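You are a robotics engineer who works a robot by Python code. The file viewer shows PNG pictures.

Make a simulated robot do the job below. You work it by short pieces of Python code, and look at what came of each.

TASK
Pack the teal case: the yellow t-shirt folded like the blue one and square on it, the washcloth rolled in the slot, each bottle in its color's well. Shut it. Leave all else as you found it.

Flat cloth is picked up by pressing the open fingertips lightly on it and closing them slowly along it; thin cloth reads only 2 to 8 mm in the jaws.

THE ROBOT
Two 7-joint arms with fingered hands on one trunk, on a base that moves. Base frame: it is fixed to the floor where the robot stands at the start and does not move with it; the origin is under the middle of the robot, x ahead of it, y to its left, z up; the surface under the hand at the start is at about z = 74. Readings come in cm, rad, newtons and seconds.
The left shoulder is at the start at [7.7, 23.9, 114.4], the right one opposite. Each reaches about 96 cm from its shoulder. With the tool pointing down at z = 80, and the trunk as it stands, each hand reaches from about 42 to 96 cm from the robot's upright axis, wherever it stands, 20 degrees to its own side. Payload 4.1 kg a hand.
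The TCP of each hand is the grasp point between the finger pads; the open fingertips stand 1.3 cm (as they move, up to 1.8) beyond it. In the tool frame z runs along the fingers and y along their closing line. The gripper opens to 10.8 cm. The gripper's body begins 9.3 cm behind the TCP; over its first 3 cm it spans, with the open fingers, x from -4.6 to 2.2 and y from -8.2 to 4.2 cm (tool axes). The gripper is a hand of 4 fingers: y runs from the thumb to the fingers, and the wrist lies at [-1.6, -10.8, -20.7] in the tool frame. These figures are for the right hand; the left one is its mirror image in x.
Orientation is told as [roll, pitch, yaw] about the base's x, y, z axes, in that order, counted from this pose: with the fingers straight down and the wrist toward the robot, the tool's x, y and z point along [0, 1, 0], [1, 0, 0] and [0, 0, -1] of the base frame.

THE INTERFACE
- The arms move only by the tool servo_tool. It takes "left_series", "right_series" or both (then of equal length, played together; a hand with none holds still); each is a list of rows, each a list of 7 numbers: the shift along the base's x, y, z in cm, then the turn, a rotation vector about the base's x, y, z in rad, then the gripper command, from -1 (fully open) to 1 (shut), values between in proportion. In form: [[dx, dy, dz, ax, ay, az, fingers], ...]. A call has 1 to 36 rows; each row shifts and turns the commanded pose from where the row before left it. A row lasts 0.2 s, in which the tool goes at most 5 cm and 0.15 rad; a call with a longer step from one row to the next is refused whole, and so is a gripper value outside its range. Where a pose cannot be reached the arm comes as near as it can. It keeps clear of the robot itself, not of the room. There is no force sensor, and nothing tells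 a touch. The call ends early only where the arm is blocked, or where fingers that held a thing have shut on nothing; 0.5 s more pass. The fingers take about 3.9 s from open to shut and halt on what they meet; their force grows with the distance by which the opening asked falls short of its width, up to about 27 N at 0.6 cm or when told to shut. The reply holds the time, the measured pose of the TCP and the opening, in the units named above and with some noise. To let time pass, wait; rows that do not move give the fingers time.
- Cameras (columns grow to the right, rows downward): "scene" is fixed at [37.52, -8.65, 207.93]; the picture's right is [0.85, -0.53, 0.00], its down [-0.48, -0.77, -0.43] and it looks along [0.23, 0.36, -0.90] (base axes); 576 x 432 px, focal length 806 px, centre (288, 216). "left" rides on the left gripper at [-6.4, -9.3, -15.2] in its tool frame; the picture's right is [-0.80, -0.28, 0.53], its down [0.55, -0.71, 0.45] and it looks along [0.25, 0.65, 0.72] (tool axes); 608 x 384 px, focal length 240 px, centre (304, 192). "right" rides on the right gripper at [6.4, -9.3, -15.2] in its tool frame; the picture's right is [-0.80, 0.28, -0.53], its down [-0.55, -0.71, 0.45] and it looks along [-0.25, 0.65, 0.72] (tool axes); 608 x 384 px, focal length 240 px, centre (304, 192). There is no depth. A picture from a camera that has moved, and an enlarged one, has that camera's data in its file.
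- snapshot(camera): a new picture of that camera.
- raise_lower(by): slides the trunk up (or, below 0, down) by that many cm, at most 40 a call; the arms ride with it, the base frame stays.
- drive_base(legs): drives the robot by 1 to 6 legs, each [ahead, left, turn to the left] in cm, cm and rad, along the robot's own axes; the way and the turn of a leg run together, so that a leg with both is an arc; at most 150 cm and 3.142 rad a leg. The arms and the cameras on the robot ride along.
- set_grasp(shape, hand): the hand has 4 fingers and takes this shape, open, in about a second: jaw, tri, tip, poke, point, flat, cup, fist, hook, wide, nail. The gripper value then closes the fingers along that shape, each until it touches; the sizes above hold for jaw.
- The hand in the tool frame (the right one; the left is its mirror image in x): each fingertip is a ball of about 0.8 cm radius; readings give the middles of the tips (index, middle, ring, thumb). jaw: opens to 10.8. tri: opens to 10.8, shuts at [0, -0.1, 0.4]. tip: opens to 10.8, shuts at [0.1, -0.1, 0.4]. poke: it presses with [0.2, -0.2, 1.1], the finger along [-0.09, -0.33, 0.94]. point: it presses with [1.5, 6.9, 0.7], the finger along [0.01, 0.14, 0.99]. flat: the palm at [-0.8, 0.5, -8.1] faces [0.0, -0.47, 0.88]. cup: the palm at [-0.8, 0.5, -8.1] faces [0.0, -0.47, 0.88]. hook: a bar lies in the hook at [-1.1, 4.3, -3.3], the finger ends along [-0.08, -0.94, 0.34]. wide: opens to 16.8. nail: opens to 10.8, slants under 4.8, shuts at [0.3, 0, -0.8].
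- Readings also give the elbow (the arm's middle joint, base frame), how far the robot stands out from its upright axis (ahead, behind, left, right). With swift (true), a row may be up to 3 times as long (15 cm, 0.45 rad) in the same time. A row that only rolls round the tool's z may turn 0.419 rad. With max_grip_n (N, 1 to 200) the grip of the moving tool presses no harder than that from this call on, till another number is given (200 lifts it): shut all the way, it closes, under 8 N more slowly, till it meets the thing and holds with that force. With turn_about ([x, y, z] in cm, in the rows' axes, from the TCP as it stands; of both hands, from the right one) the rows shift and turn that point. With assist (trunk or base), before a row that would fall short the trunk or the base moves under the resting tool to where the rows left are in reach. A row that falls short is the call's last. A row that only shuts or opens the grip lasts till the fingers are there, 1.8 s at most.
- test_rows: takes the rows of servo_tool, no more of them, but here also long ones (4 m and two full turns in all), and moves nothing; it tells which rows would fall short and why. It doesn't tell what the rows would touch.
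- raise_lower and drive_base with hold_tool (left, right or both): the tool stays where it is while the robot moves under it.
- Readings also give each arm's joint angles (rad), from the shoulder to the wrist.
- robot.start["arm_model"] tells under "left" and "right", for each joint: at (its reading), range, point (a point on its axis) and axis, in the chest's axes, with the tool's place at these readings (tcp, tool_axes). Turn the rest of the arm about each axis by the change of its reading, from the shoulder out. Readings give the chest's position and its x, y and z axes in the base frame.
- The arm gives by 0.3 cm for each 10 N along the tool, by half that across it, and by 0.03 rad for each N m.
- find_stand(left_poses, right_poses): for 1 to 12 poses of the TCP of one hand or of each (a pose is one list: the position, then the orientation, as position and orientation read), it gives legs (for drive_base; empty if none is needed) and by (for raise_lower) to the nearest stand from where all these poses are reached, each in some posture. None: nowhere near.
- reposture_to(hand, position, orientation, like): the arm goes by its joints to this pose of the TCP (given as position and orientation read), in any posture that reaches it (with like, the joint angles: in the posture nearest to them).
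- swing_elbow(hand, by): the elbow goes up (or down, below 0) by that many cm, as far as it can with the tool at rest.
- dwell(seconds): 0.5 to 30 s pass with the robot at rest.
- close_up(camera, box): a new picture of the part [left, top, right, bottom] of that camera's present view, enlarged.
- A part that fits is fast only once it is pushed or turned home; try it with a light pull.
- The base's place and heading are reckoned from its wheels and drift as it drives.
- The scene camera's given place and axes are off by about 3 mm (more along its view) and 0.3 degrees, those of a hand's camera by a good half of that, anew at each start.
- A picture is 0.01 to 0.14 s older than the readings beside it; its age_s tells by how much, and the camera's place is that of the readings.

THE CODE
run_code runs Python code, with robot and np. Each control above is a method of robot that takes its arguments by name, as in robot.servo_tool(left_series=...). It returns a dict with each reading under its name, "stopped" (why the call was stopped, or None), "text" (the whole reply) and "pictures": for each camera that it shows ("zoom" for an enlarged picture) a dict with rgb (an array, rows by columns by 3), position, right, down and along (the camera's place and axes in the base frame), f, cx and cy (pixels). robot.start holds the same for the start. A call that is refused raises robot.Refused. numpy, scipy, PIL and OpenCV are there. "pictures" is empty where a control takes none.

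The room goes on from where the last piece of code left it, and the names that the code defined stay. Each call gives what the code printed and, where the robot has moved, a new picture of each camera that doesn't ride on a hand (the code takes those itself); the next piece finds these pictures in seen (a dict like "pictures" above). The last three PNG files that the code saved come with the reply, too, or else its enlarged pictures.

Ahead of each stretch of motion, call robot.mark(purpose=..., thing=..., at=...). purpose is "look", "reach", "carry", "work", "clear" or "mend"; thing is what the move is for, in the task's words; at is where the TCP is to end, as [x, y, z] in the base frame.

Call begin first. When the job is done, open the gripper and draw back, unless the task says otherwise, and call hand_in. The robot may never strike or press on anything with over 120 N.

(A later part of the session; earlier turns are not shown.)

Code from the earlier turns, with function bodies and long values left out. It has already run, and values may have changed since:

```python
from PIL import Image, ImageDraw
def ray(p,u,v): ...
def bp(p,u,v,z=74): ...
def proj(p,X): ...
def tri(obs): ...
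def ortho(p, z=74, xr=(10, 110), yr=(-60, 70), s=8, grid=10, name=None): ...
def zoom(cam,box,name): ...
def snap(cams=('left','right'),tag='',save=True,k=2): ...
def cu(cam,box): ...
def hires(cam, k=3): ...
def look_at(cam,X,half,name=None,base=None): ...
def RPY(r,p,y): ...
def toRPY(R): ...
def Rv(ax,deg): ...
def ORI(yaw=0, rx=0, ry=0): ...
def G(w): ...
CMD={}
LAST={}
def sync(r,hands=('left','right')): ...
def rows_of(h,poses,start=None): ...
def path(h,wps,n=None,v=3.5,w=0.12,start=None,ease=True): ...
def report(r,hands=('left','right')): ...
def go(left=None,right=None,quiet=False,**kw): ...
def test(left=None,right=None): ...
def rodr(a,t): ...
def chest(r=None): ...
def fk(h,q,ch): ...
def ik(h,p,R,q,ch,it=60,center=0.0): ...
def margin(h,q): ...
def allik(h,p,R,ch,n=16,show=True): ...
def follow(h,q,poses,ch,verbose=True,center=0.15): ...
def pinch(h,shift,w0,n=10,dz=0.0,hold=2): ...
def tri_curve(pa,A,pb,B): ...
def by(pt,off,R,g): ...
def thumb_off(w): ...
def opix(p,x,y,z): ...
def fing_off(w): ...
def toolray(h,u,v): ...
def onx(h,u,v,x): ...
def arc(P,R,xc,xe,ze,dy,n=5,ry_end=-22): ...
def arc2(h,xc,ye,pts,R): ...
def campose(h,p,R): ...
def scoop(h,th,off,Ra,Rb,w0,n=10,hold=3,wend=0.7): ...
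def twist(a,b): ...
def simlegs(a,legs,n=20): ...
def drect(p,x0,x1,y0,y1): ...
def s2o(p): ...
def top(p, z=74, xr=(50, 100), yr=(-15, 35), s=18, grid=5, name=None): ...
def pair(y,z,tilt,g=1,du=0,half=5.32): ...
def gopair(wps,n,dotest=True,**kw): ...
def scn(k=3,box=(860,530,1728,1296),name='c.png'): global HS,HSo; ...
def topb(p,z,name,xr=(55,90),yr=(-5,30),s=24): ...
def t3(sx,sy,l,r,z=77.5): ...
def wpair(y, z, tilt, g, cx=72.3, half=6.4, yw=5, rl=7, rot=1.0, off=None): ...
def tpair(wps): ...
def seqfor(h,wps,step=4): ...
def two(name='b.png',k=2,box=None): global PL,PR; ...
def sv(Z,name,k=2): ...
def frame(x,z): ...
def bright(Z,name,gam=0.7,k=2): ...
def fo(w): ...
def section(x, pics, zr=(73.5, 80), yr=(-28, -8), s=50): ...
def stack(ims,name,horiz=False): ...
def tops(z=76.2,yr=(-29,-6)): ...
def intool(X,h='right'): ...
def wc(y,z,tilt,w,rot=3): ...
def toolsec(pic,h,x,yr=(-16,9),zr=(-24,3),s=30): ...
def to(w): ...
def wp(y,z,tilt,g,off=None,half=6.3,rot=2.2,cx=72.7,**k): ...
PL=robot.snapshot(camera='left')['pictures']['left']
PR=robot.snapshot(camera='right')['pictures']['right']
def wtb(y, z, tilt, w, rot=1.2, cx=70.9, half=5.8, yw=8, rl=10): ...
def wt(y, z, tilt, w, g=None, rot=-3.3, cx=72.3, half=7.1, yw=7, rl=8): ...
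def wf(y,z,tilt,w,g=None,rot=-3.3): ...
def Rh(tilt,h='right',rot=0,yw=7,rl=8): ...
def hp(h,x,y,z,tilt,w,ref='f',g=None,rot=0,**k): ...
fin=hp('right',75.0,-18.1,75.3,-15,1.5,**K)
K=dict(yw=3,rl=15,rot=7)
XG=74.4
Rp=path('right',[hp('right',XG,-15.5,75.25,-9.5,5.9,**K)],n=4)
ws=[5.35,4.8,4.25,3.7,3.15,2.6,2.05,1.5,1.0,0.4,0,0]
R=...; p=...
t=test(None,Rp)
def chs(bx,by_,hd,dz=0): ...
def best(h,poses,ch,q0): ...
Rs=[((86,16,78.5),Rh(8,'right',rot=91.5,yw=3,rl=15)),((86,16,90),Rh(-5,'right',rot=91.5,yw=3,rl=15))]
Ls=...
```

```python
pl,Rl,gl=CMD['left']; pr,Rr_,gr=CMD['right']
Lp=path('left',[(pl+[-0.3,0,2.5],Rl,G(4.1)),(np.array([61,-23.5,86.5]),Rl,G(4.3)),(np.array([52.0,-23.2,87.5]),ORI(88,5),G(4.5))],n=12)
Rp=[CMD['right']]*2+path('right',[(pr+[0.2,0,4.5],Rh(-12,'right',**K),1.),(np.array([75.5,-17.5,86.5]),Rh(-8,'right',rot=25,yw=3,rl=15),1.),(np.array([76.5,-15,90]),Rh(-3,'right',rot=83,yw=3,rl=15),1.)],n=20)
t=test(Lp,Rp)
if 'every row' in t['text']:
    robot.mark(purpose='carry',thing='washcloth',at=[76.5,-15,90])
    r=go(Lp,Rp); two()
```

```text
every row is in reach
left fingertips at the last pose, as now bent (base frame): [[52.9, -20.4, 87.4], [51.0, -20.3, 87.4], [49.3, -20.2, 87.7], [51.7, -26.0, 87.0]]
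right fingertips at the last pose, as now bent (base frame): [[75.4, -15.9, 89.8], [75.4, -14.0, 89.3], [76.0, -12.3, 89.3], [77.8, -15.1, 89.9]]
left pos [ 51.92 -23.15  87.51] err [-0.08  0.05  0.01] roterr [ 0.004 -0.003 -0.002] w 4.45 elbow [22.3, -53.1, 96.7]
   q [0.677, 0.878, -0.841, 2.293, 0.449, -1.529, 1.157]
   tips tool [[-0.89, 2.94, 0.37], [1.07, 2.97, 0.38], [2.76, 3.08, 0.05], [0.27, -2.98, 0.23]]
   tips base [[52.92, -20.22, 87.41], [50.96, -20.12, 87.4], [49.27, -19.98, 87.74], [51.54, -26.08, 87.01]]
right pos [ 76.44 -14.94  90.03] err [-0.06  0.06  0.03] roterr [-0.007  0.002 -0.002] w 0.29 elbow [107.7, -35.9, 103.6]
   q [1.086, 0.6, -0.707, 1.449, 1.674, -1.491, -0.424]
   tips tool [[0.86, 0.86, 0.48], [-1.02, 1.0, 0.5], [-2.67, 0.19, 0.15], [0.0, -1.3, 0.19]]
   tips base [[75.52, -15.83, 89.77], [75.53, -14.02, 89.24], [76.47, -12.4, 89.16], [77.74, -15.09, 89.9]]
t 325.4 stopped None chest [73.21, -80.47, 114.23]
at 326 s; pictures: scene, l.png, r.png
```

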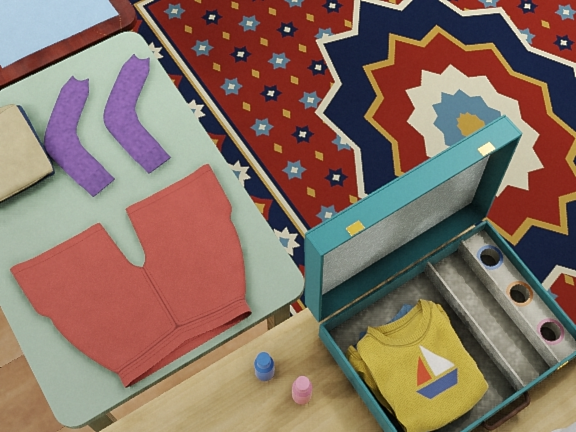

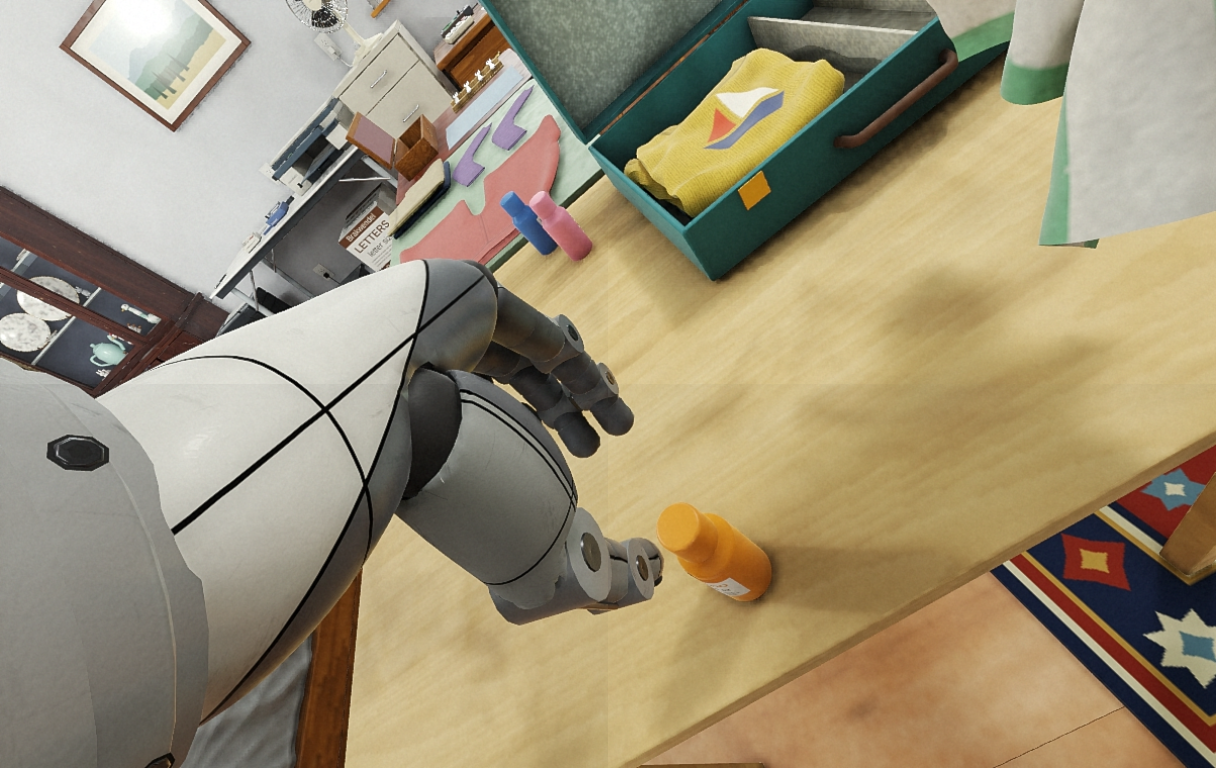

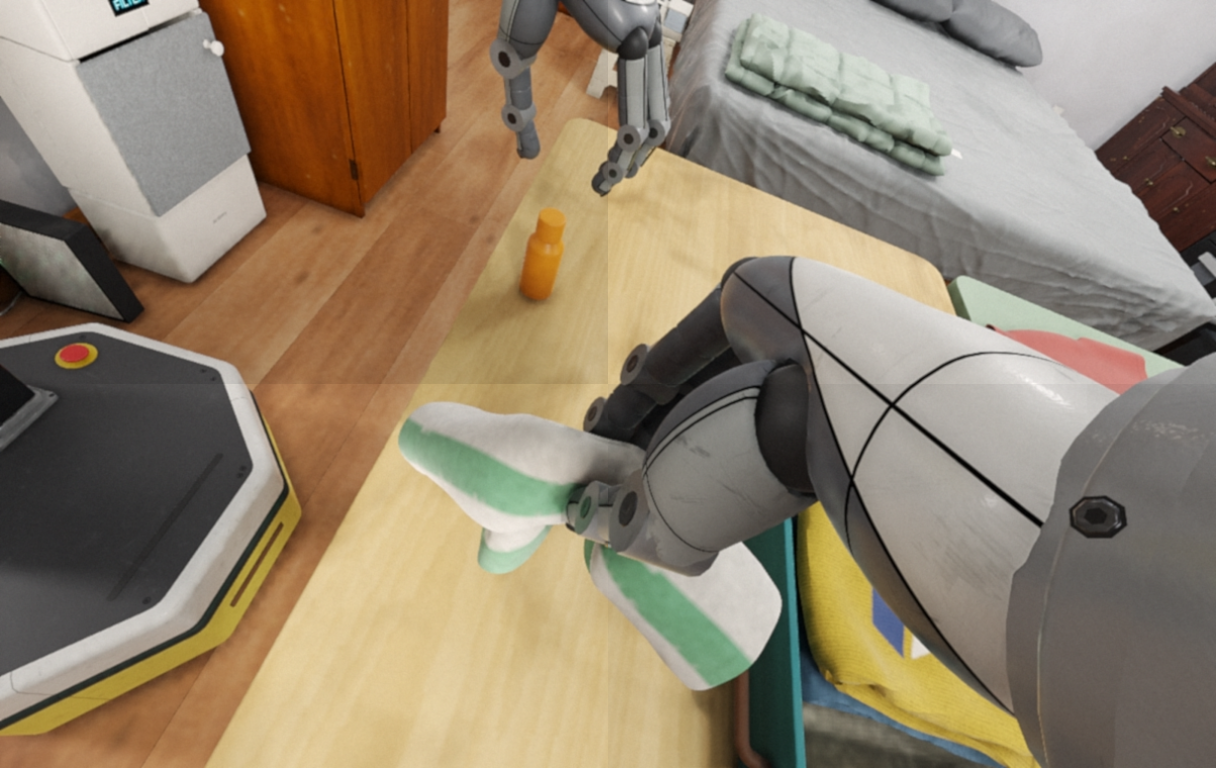

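```python
ZL=look_at('left',np.array([51.8,-23,79]),50,'l.png'); ZR=look_at('right',np.array([51.8,-23,79]),45,'r.png')
print(tri([(PL,679,526),(PR,552,214)]))
print(bp(PL,679,526,82.1))
Z2=cu('left',[420,0,608,130]); bright(Z2,'z.png')
```

```text
(array([ 51.99680881, -23.28116914,  82.76855794]), [array([-3. , -1.7]), array([-1.7,  0.8])])
[ 51.88837298 -23.05896745  82.1       ]
at 326 s; pictures: l.png, r.png, z.png
```

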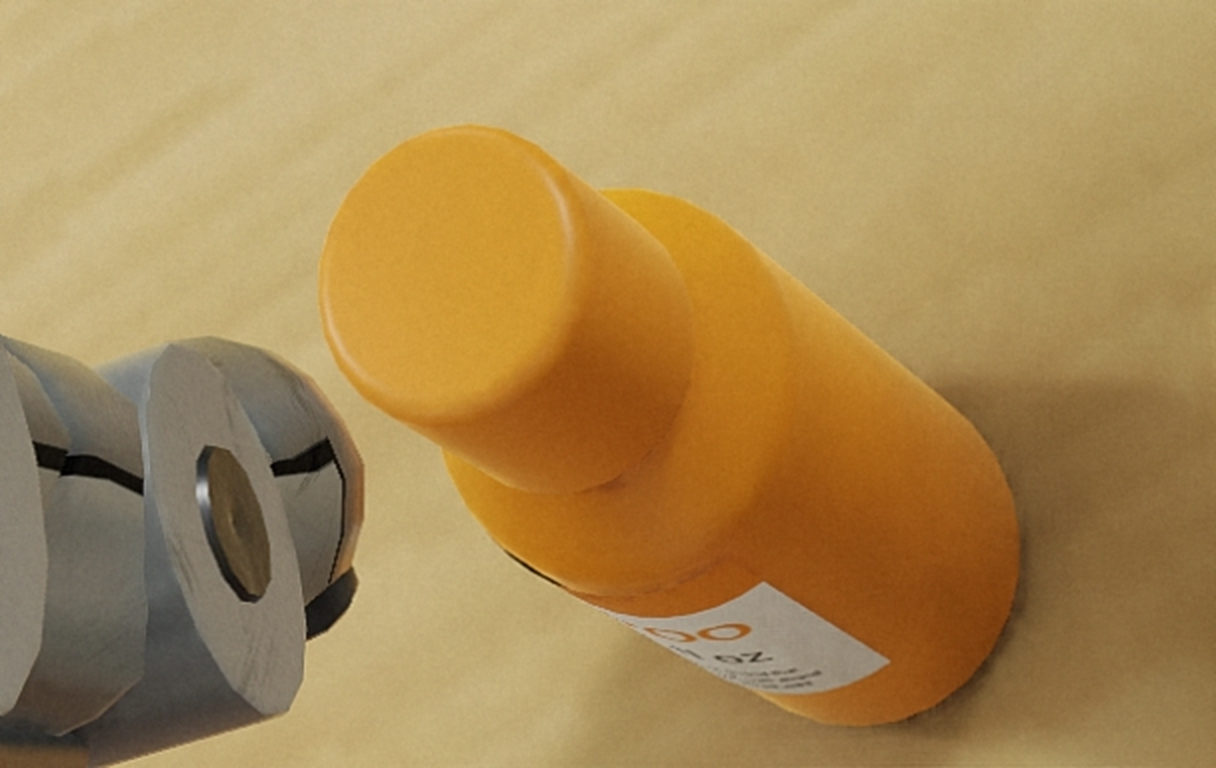

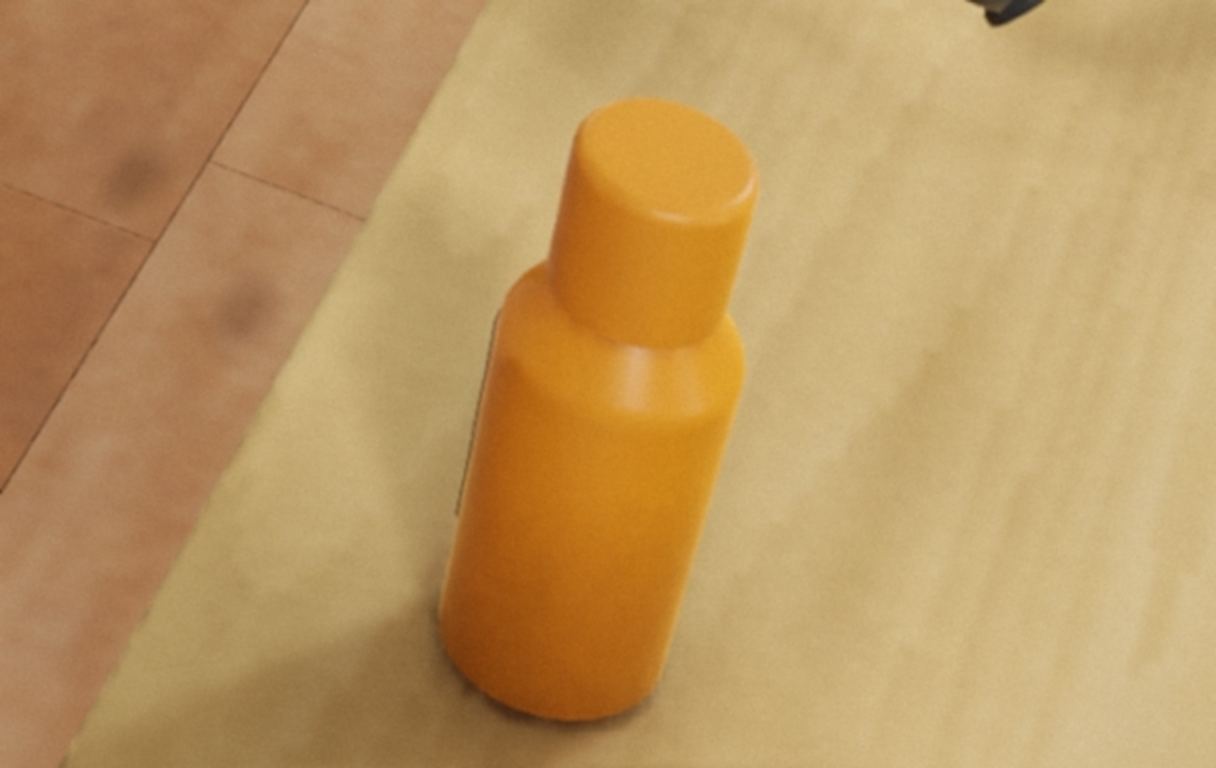

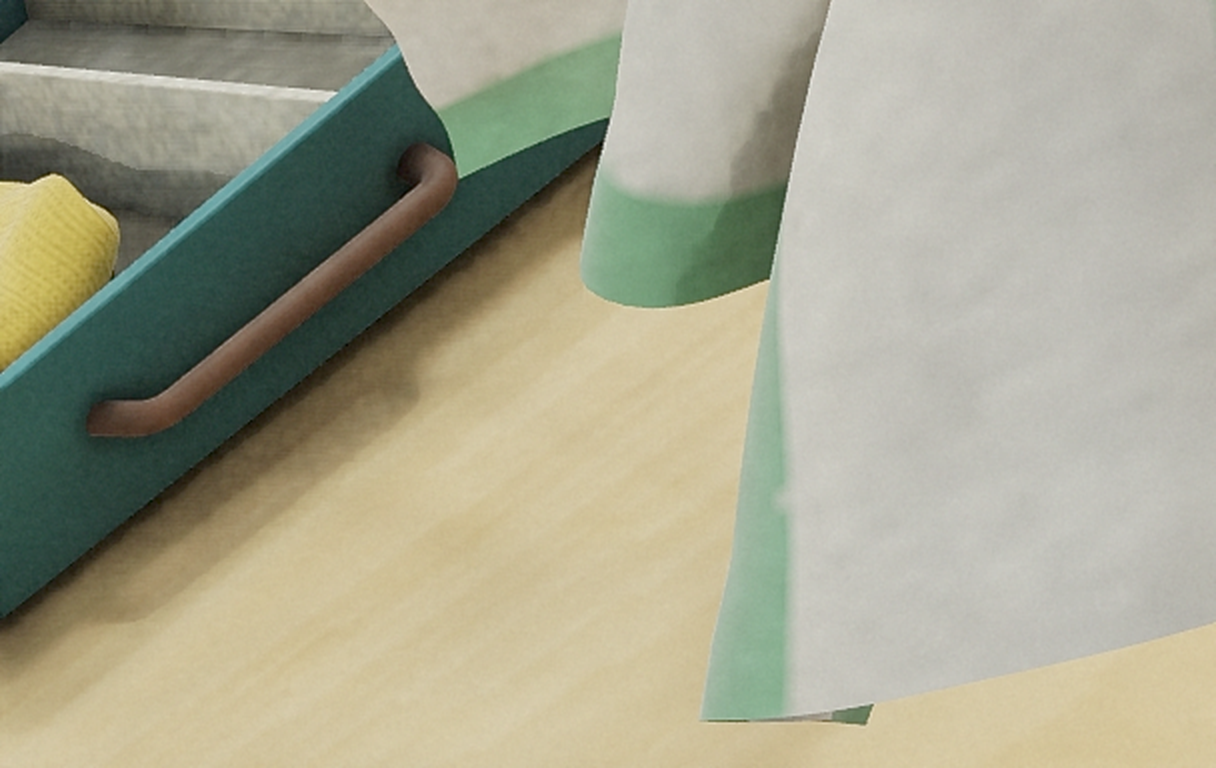

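```python
print(CMD)
two(); scn()
```

```text
{'left': (array([ 52. , -23.2,  87.5]), array([[-9.99390827e-01,  3.48994967e-02,  8.23993651e-18],
       [ 3.47666936e-02,  9.95587843e-01,  8.71557427e-02],
       [ 3.04169156e-03,  8.71026498e-02, -9.96194698e-01]]), np.float64(0.16666666666666674)), 'right': (array([ 76.5, -15. ,  90. ]), array([[-0.07910691, -0.99669197,  0.01863373],
       [-0.96213294,  0.07144609, -0.26305067],
       [ 0.26084918, -0.03873725, -0.96460206]]), np.float64(1.0))}
at 326 s; pictures: l.png, r.png, c.png
```

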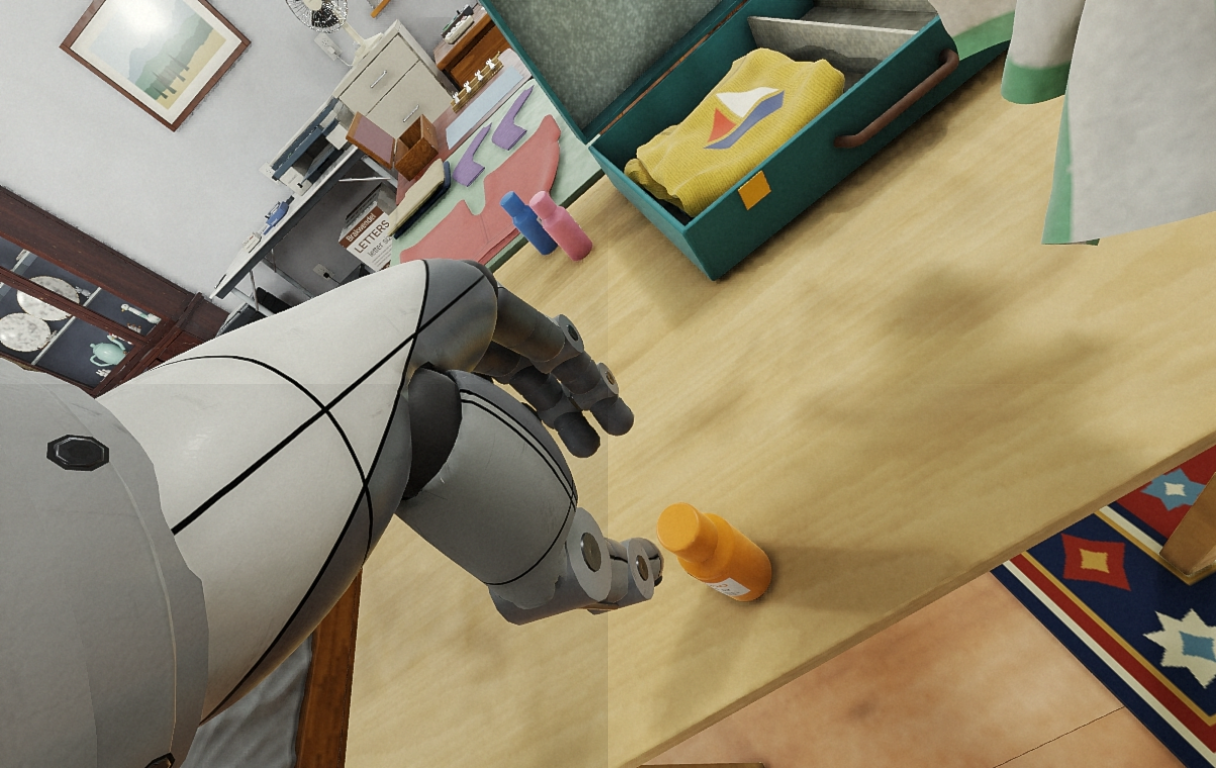

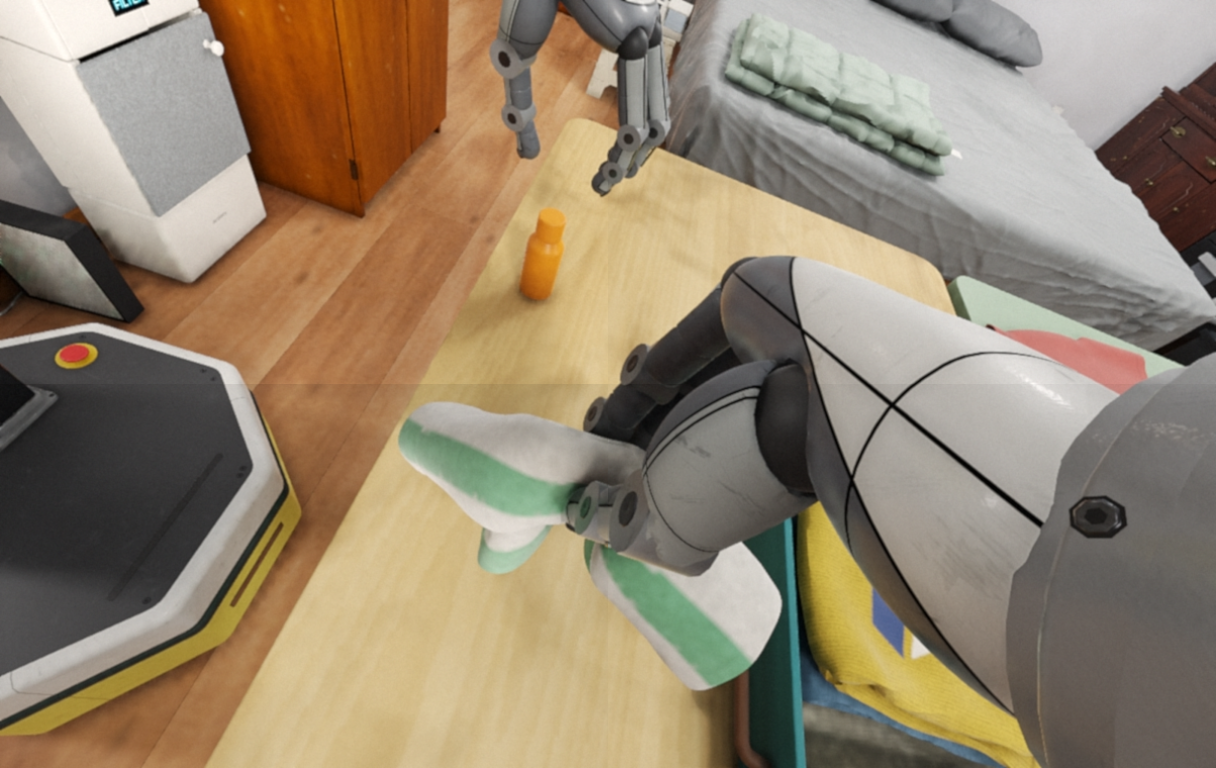

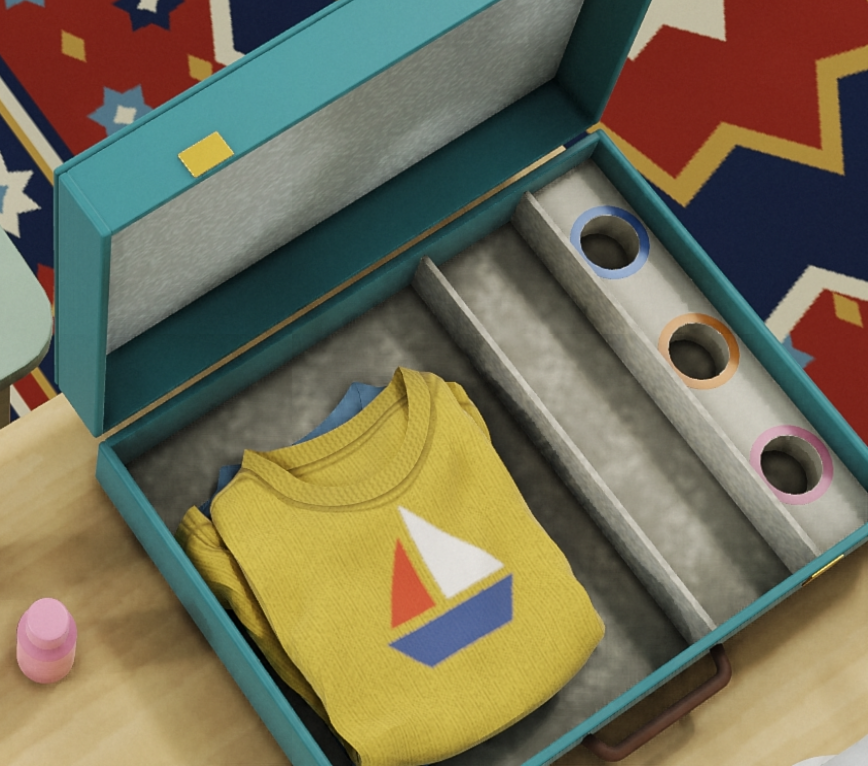

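```python
X,res=tri([(PL,679,525),(PR,552,215)]); print(X,res)
ZL=cu('left',[300,230,420,310]); ZR=cu('right',[240,85,330,160])
stack([Image.fromarray(ZL['rgb']),Image.fromarray(ZR['rgb'])],'b.png',True)
print(ZL['rgb'].shape,ZR['rgb'].shape)
r=LAST['r']; report(r)
```

```text
[ 52.00879766 -23.23616453  82.71836192] [array([-2.4, -1.3]), array([-1.4,  0.7])]
(384, 608, 3) (384, 608, 3)
left pos [ 51.92 -23.15  87.51] err [-0.08  0.05  0.01] roterr [ 0.004 -0.003 -0.002] w 4.45 elbow [22.3, -53.1, 96.7]
   q [0.677, 0.878, -0.841, 2.293, 0.449, -1.529, 1.157]
   tips tool [[-0.89, 2.94, 0.37], [1.07, 2.97, 0.38], [2.76, 3.08, 0.05], [0.27, -2.98, 0.23]]
   tips base [[52.92, -20.22, 87.41], [50.96, -20.12, 87.4], [49.27, -19.98, 87.74], [51.54, -26.08, 87.01]]
right pos [ 76.44 -14.94  90.03] err [-0.06  0.06  0.03] roterr [-0.007  0.002 -0.002] w 0.29 elbow [107.7, -35.9, 103.6]
   q [1.086, 0.6, -0.707, 1.449, 1.674, -1.491, -0.424]
   tips tool [[0.86, 0.86, 0.48], [-1.02, 1.0, 0.5], [-2.67, 0.19, 0.15], [0.0, -1.3, 0.19]]
   tips base [[75.52, -15.83, 89.77], [75.53, -14.02, 89.24], [76.47, -12.4, 89.16], [77.74, -15.09, 89.9]]
t 325.4 stopped None chest [73.21, -80.47, 114.23]
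at 326 s; pictures: b.png
```

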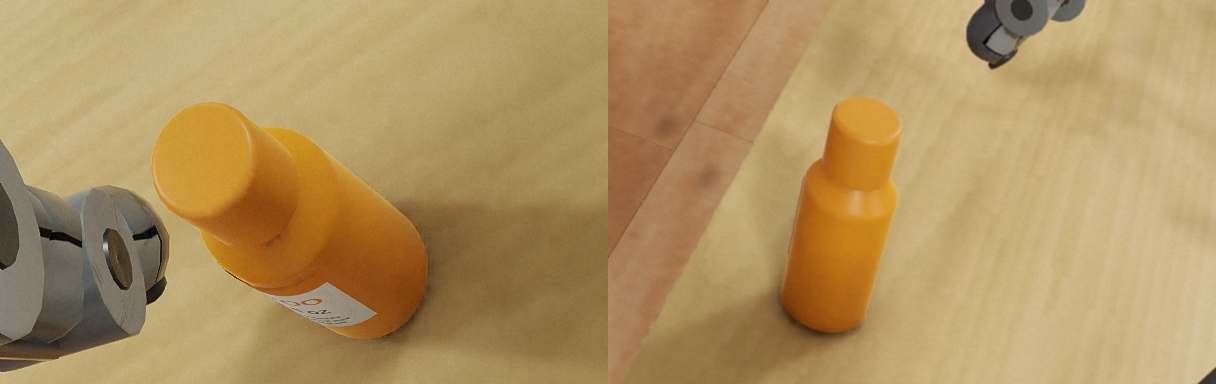

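```python
X,res=tri([(ZL,203,162),(ZR,867-608,119)]); print(X,res)
for z in (82.2,82.5,82.8): print(z,bp(ZL,203,162,z),bp(ZR,867-608,119,z))
# base of the bottle
print(bp(ZL,428,268,74.3),bp(ZL,368,338,74.1),bp(ZR,825-608,332,74.1))
def drawcyl(p,c,z0,z1,rad,d,col,sc=1):
    a=np.linspace(0,2*np.pi,41)
    for z in (z0,z1):
        P=np.c_[c[0]+rad*np.cos(a),c[1]+rad*np.sin(a),np.full(41,z)]
        d.line([tuple(x*sc) for x in proj(p,P)],fill=col)
ims=[]
for Z in (ZL,ZR):
    im=Image.fromarray(Z['rgb']).resize((912,576),Image.LANCZOS); d=ImageDraw.Draw(im)
    drawcyl(Z,X[:2],74.2,79.7,1.55,d,(255,0,0),1.5); drawcyl(Z,X[:2],80.5,X[2],1.05,d,(0,0,255),1.5); ims.append(im)
stack(ims,'b.png',True)
```

```text
[ 51.84982582 -23.19748079  82.49397122] [array([-5.3, -2.9]), array([-3.3,  1.6])]
82.2 [ 51.83073095 -23.14325253  82.2       ] [ 51.3114043  -23.20098558  82.2       ]
82.5 [ 51.92542447 -23.30832505  82.5       ] [ 51.7224165  -23.13406174  82.5       ]
82.8 [ 52.02011799 -23.47339757  82.8       ] [ 52.1334287  -23.06713789  82.8       ]
[ 53.29748873 -23.95544988  74.3       ] [ 51.26284062 -24.57412101  74.1       ] [ 52.87755833 -22.62541531  74.1       ]
at 326 s; pictures: b.png
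```

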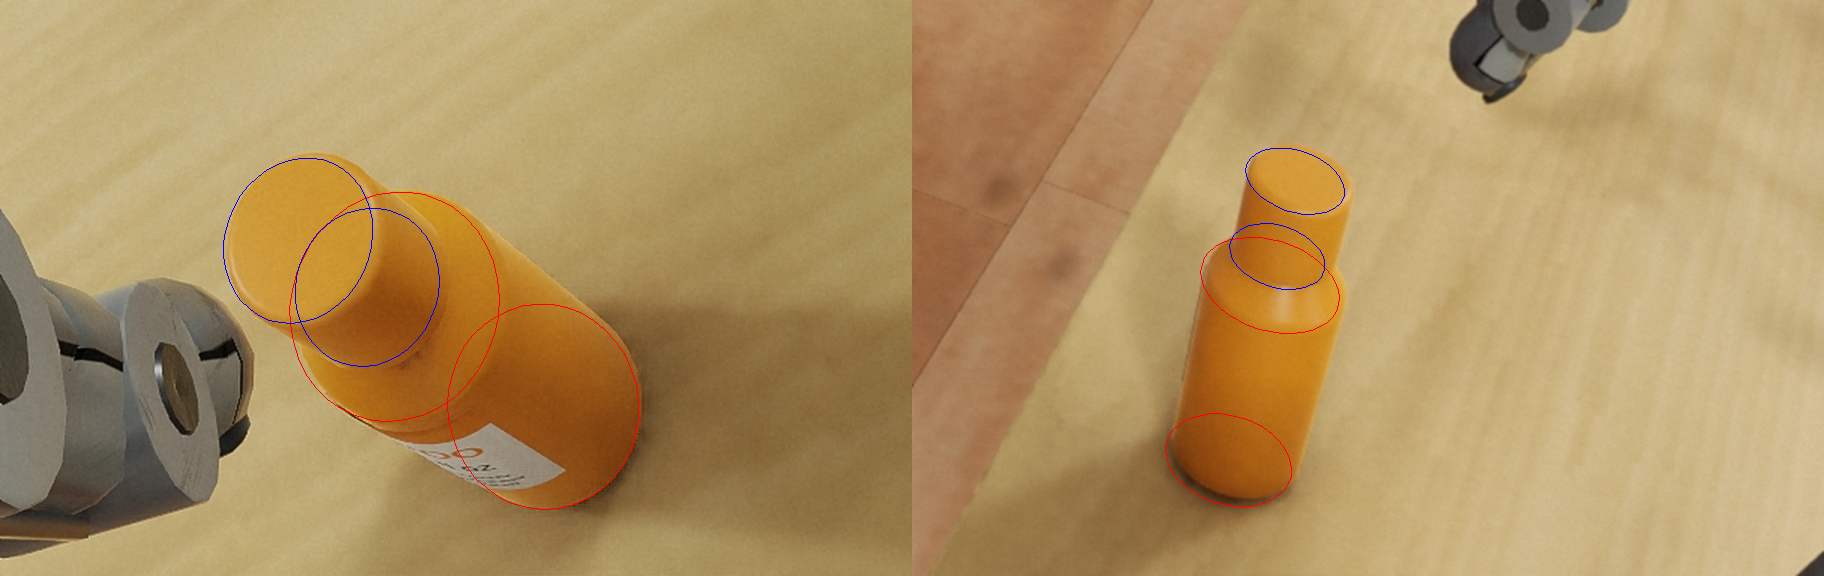

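```python
RB=ORI(88,5)
pg=np.array([51.88,-23.2,81.3])-RB@np.array([0.09,0.13,0.3])+np.array([0.05,-0.03,0]); print(pg)
robot.mark(purpose='reach',thing='orange bottle',at=pg.tolist())
L=path('left',[(pg,RB,G(3.6))],v=2.0)
go(left=L,quiet=True)
r=go(left=[(pg,RB,1.0)],max_grip_n=12)
two()
```

```text
[ 52.01540824 -23.38870214  81.58726131]
left pos [ 51.91 -23.39  81.57] err [-0.11 -0.   -0.02] roterr [ 0.004 -0.003 -0.002] w 1.67 elbow [22.7, -55.4, 94.0]
   q [0.586, 0.85, -0.909, 2.22, 0.316, -1.421, 1.159]
   tips tool [[-0.89, 1.44, 0.46], [1.04, 1.43, 0.38], [2.8, 0.89, 0.18], [-0.02, -1.73, 0.27]]
   tips base [[52.85, -21.95, 81.24], [50.92, -21.89, 81.32], [49.15, -22.38, 81.47], [51.87, -25.09, 81.14]]
t 329.5 stopped None chest [73.22, -80.49, 114.27]
at 329 s; pictures: scene, l.png, r.png
```

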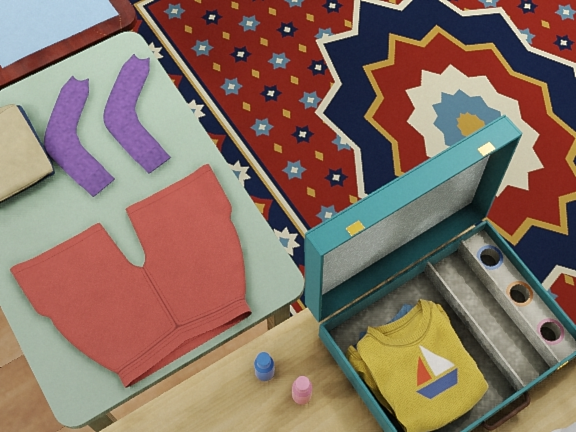

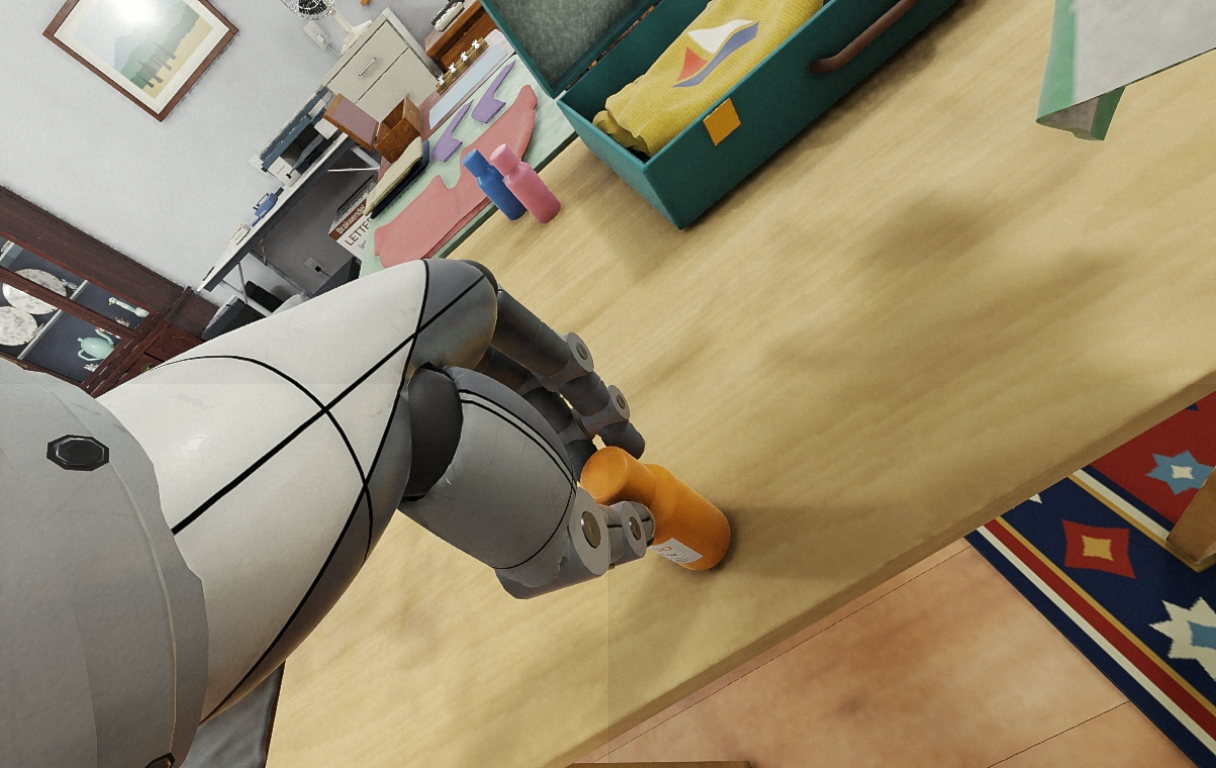

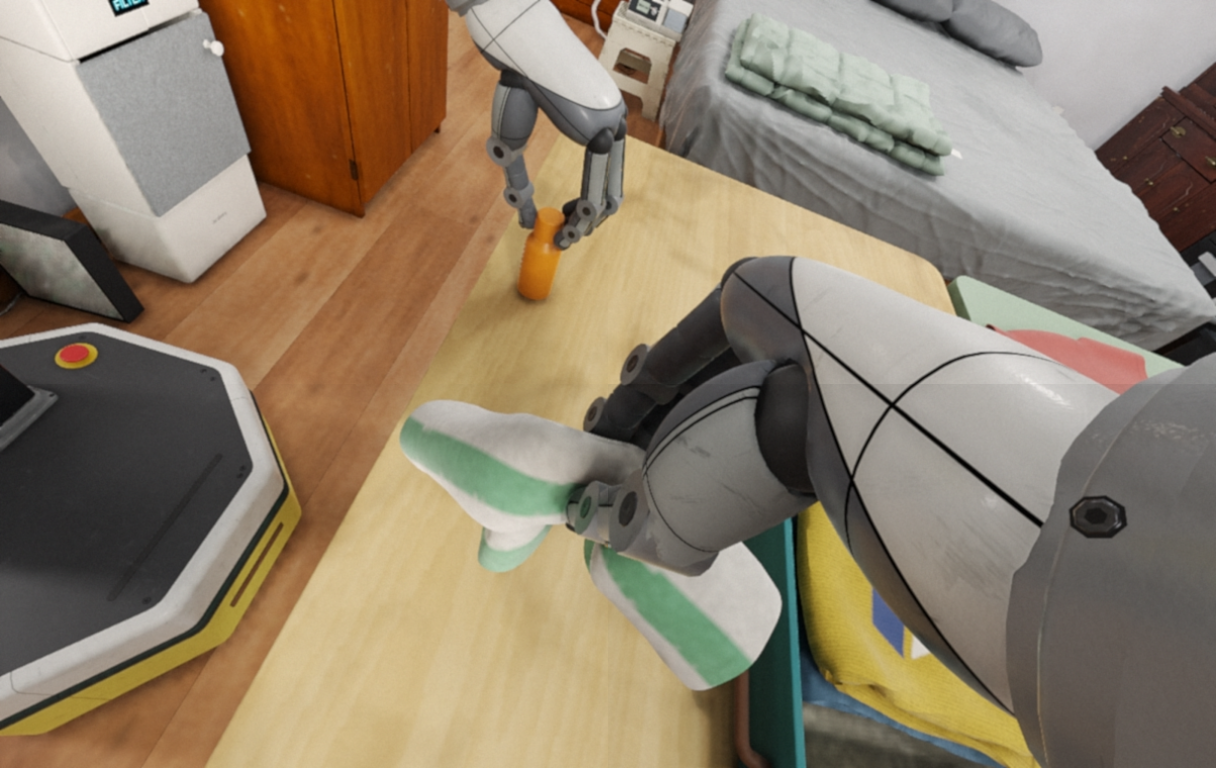

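```python
for a in [(1108,140),(1038,122),(1125,88)]:
    for b in [(500,572),(480,560),(548,530)]:
        X,res=tri([(PL,*a),(PR,*b)]); print(a,b,np.round(X,1),res)
r=LAST['r']
print({k:r[k] for k in r if 'base' in k or 'stands' in k or 'out' in k})
A=np.array([73.41,-81.1,1.629]); B=np.array([87,-58.5,np.radians(102)])
leg=twist(A,B); print(leg)
tr=simlegs(A,[leg],5)
for t in tr:
    R=Rv('z',np.degrees(t[2]-A[2]))[:2,:2]
    print(np.round(t,2),[np.round(t[:2]+R@(CMD[h][0][:2]-A[:2]),1) for h in ('left','right')])
ch=chs(87,-58.5,102)
qL=r['left_joint angles']; qR=r['right_joint angles']
print('L',best('left',[((92.35,14,90),ORI(88,5)),((92.35,14,82),ORI(88,5)),((91.8,22,90),ORI(88,5)),((91.8,22,82),ORI(88,5)),((92.8,6,82),ORI(88,5)),((51.3,17.8,81.5),ORI(88,5)),((47.8,24.5,81.5),ORI(88,5)),((47.8,24.5,81.5),ORI(100,5))],ch,qL))
print('R',best('right',[((86,16,z),Rh(t,'right',rot=91.5,yw=3,rl=15)) for z in (90,77) for t in (0,10)],ch,qR))
```

```text
(1108, 140) (500, 572) [ 76.9 -17.3  74.9] [array([-8.7,  0.1]), array([-4.6,  1.5])]
(1108, 140) (480, 560) [ 76.5 -18.3  75.6] [array([ 6.8, -0.2]), array([ 3.5, -1.1])]
(1108, 140) (548, 530) [ 75.  -16.9  76.6] [array([-58.1,  -5.2]), array([-31.5,   7.7])]
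(1038, 122) (500, 572) [ 76.4 -16.3  76.1] [array([29.8, -2. ]), array([16.6, -7. ])]
(1038, 122) (480, 560) [ 76.  -17.3  76.8] [array([44.8, -4.1]), array([ 24.1, -10.2])]
(1038, 122) (548, 530) [ 74.6 -15.8  77.3] [array([-18.8,  -0.7]), array([-10.7,   3.7])]
(1125, 88) (500, 572) [ 77.5 -17.3  77.1] [array([-7.5,  0.5]), array([-3.9,  1.2])]
(1125, 88) (480, 560) [ 77.1 -18.2  77.6] [array([ 8.3, -0.7]), array([ 4.2, -1.4])]
(1125, 88) (548, 530) [ 75.6 -16.9  78.5] [array([-57.9,  -2.2]), array([-30.7,   7.9])]
{"left joints allow a turn about the tool's z of": [4.363, -0.698], 'stands out': [77.0, 29.0, 57.0, 46.0]}
[20.604357323478503, -16.499564139177636, 0.15123583703421617]
[ 73.41 -81.1    1.63] [array([ 52. , -23.4]), array([ 76.5, -15. ])]
[ 76.4  -76.75   1.66] [array([ 53.3, -19.7]), array([ 77.5, -10.6])]
[ 79.26 -72.31   1.69] [array([ 54.4, -16. ]), array([78.3, -6.1])]
[ 81.98 -67.78   1.72] [array([ 55.4, -12.2]), array([79.1, -1.7])]
[ 84.56 -63.18   1.75] [array([56.4, -8.5]), array([79.6,  2.8])]
[ 87.   -58.5    1.78] [array([57.2, -4.7]), array([80.1,  7.3])]
L 0.56 j2 q4=1.33 | 0.48 j2 q4=1.22 | 0.39 j2 q4=0.84 | 0.30 j2 q4=0.68 | 0.57 j2 q4=1.56 | 1.07 j2 q4=1.32 | 0.79 j4 q4=0.82 | 0.82 j4 q4=0.85
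R 0.49 j6 q4=0.90 | 0.49 j6 q4=0.91 | 0.52 j4 q4=0.55 | 0.44 j4 q4=0.47
at 329 s; pictures: none, as the robot has not moved
```

```python
PL0,PR0=PL,PR
pL=CMD['left'][0]+[0,0,14.5]; pR=CMD['right'][0]+[0,0,8]
robot.mark(purpose='carry',thing='orange bottle and rolled washcloth',at=pL.tolist())
L=path('left',[(pL,RB,1.0)],n=8); Rr=path('right',[(pR,CMD['right'][1],1.0)],n=8)
t=test(L,Rr)
r=go(L,Rr)
two()
```

```text
every row is in reach
left fingertips at the last pose, as now bent (base frame): [[52.9, -21.9, 95.8], [51.0, -21.9, 95.8], [49.2, -22.4, 96.1], [51.9, -25.0, 95.6]]
right fingertips at the last pose, as now bent (base frame): [[75.5, -15.9, 97.7], [75.6, -14.1, 97.2], [76.5, -12.4, 97.2], [77.8, -15.1, 97.8]]
left pos [ 51.88 -23.37  96.15] err [-0.14  0.02  0.06] roterr [ 0.005 -0.003 -0.002] w 1.49 elbow [22.1, -50.1, 101.5]
   q [0.822, 0.916, -0.731, 2.368, 0.661, -1.674, 1.175]
   tips tool [[-0.89, 1.44, 0.46], [0.94, 1.43, 0.49], [2.8, 0.89, 0.18], [-0.02, -1.73, 0.27]]
   tips base [[52.82, -21.93, 95.82], [50.99, -21.87, 95.79], [49.12, -22.36, 96.05], [51.84, -25.07, 95.72]]
right pos [ 76.4  -15.    98.08] err [-0.1   0.    0.08] roterr [-0.006  0.001 -0.002] w 0.29 elbow [107.6, -34.7, 107.7]
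   q [1.187, 0.628, -0.654, 1.466, 1.74, -1.573, -0.339]
   tips tool [[0.86, 0.86, 0.48], [-1.02, 1.0, 0.5], [-2.67, 0.19, 0.15], [0.0, -1.3, 0.19]]
   tips base [[75.48, -15.89, 97.81], [75.49, -14.08, 97.29], [76.43, -12.46, 97.22], [77.7, -15.15, 97.95]]
t 331.6 stopped None chest [73.22, -80.47, 114.26]
at 333 s; pictures: scene, l.png, r.png
```

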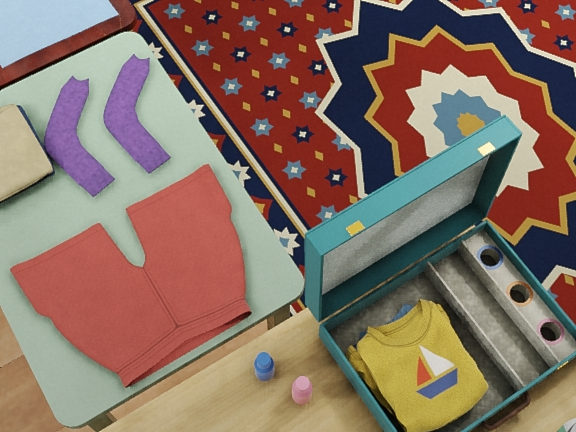

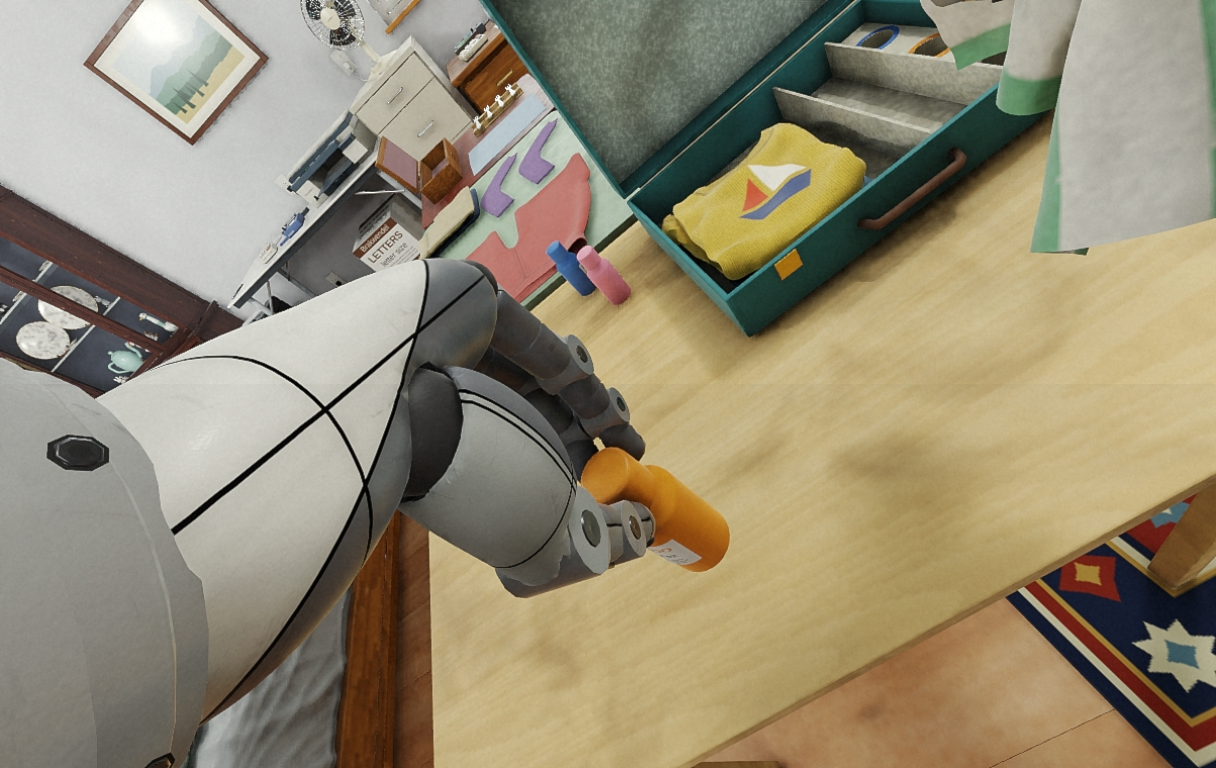

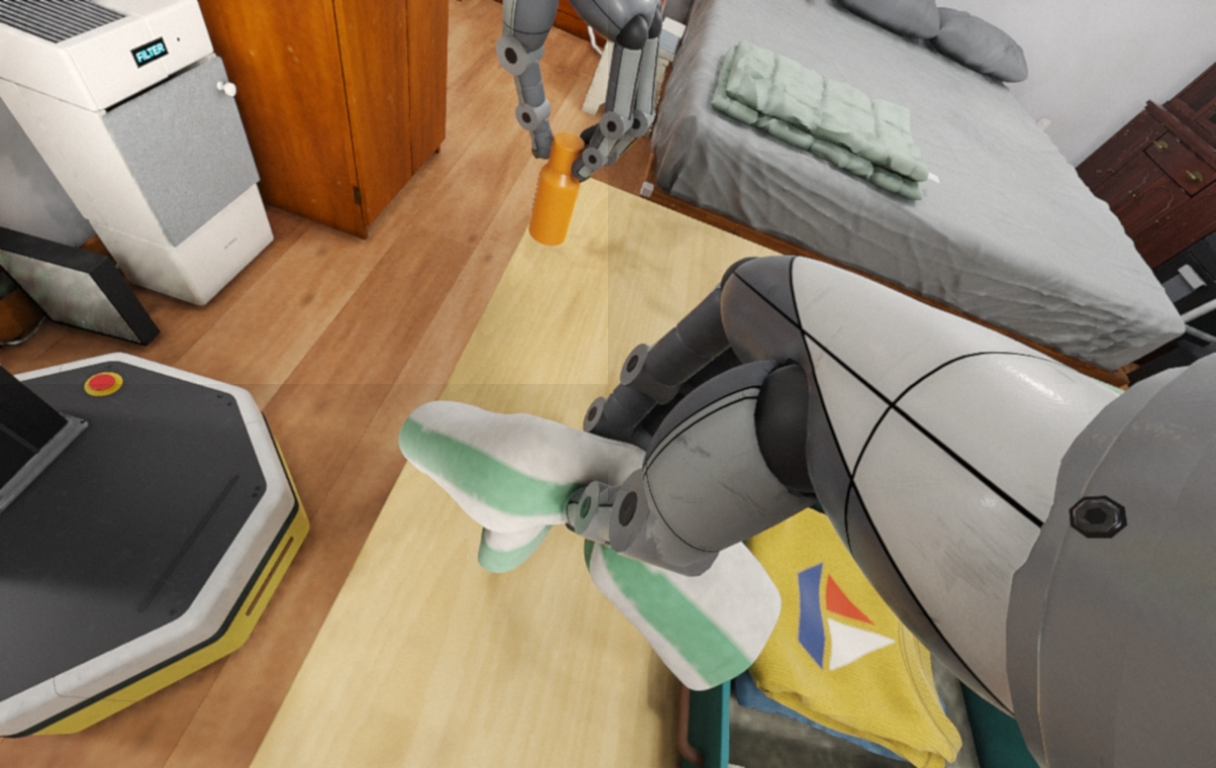

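```python
Q=dict(PL0); Q['position']=PL0['position']+np.array([-0.04,-0.06,8.05])
print(tri([(Q,1037,121),(PL,1032,251)]))
print(tri([(Q,1106,140),(PL,1087,253)]))
for z in (82,84,86,88,90,92): print(z,np.round(bp(PL,1032,251,z),1),np.round(bp(PL,1216,218,z),1),np.round(bp(PL,1025,113,z),1),np.round(bp(PL,958,68,z),1))
print(PL['position'],PR['position'])
Z=cu('left',[440,0,608,140]); sv(Z,'b.png')
```

```text
(array([ 71.25156098, -20.17994474,  89.28517584]), [array([-1.3,  0.3]), array([ 1.1, -0.1])])
(array([ 74.90178016, -19.32132812,  85.23503175]), [array([-2.5,  0.4]), array([ 2., -0.])])
82 [ 75.8 -15.3  82. ] [ 81.3 -19.5  82. ] [84.1 -5.6 82. ] [86.4  3.1 82. ]
84 [ 74.5 -16.7  84. ] [ 79.7 -20.5  84. ] [82.3 -7.6 84. ] [84.4  0.4 84. ]
86 [ 73.3 -18.   86. ] [ 78.  -21.6  86. ] [80.4 -9.7 86. ] [82.4 -2.2 86. ]
88 [ 72.  -19.3  88. ] [ 76.4 -22.6  88. ] [ 78.6 -11.7  88. ] [80.4 -4.8 88. ]
90 [ 70.8 -20.6  90. ] [ 74.7 -23.6  90. ] [ 76.8 -13.7  90. ] [78.4 -7.4 90. ]
92 [ 69.5 -22.   92. ] [ 73.1 -24.7  92. ] [ 74.9 -15.7  92. ] [ 76.4 -10.   92. ]
[ 57.99 -34.16 110.44] [ 84.78 -17.76 114.74]
at 333 s; pictures: b.png
```

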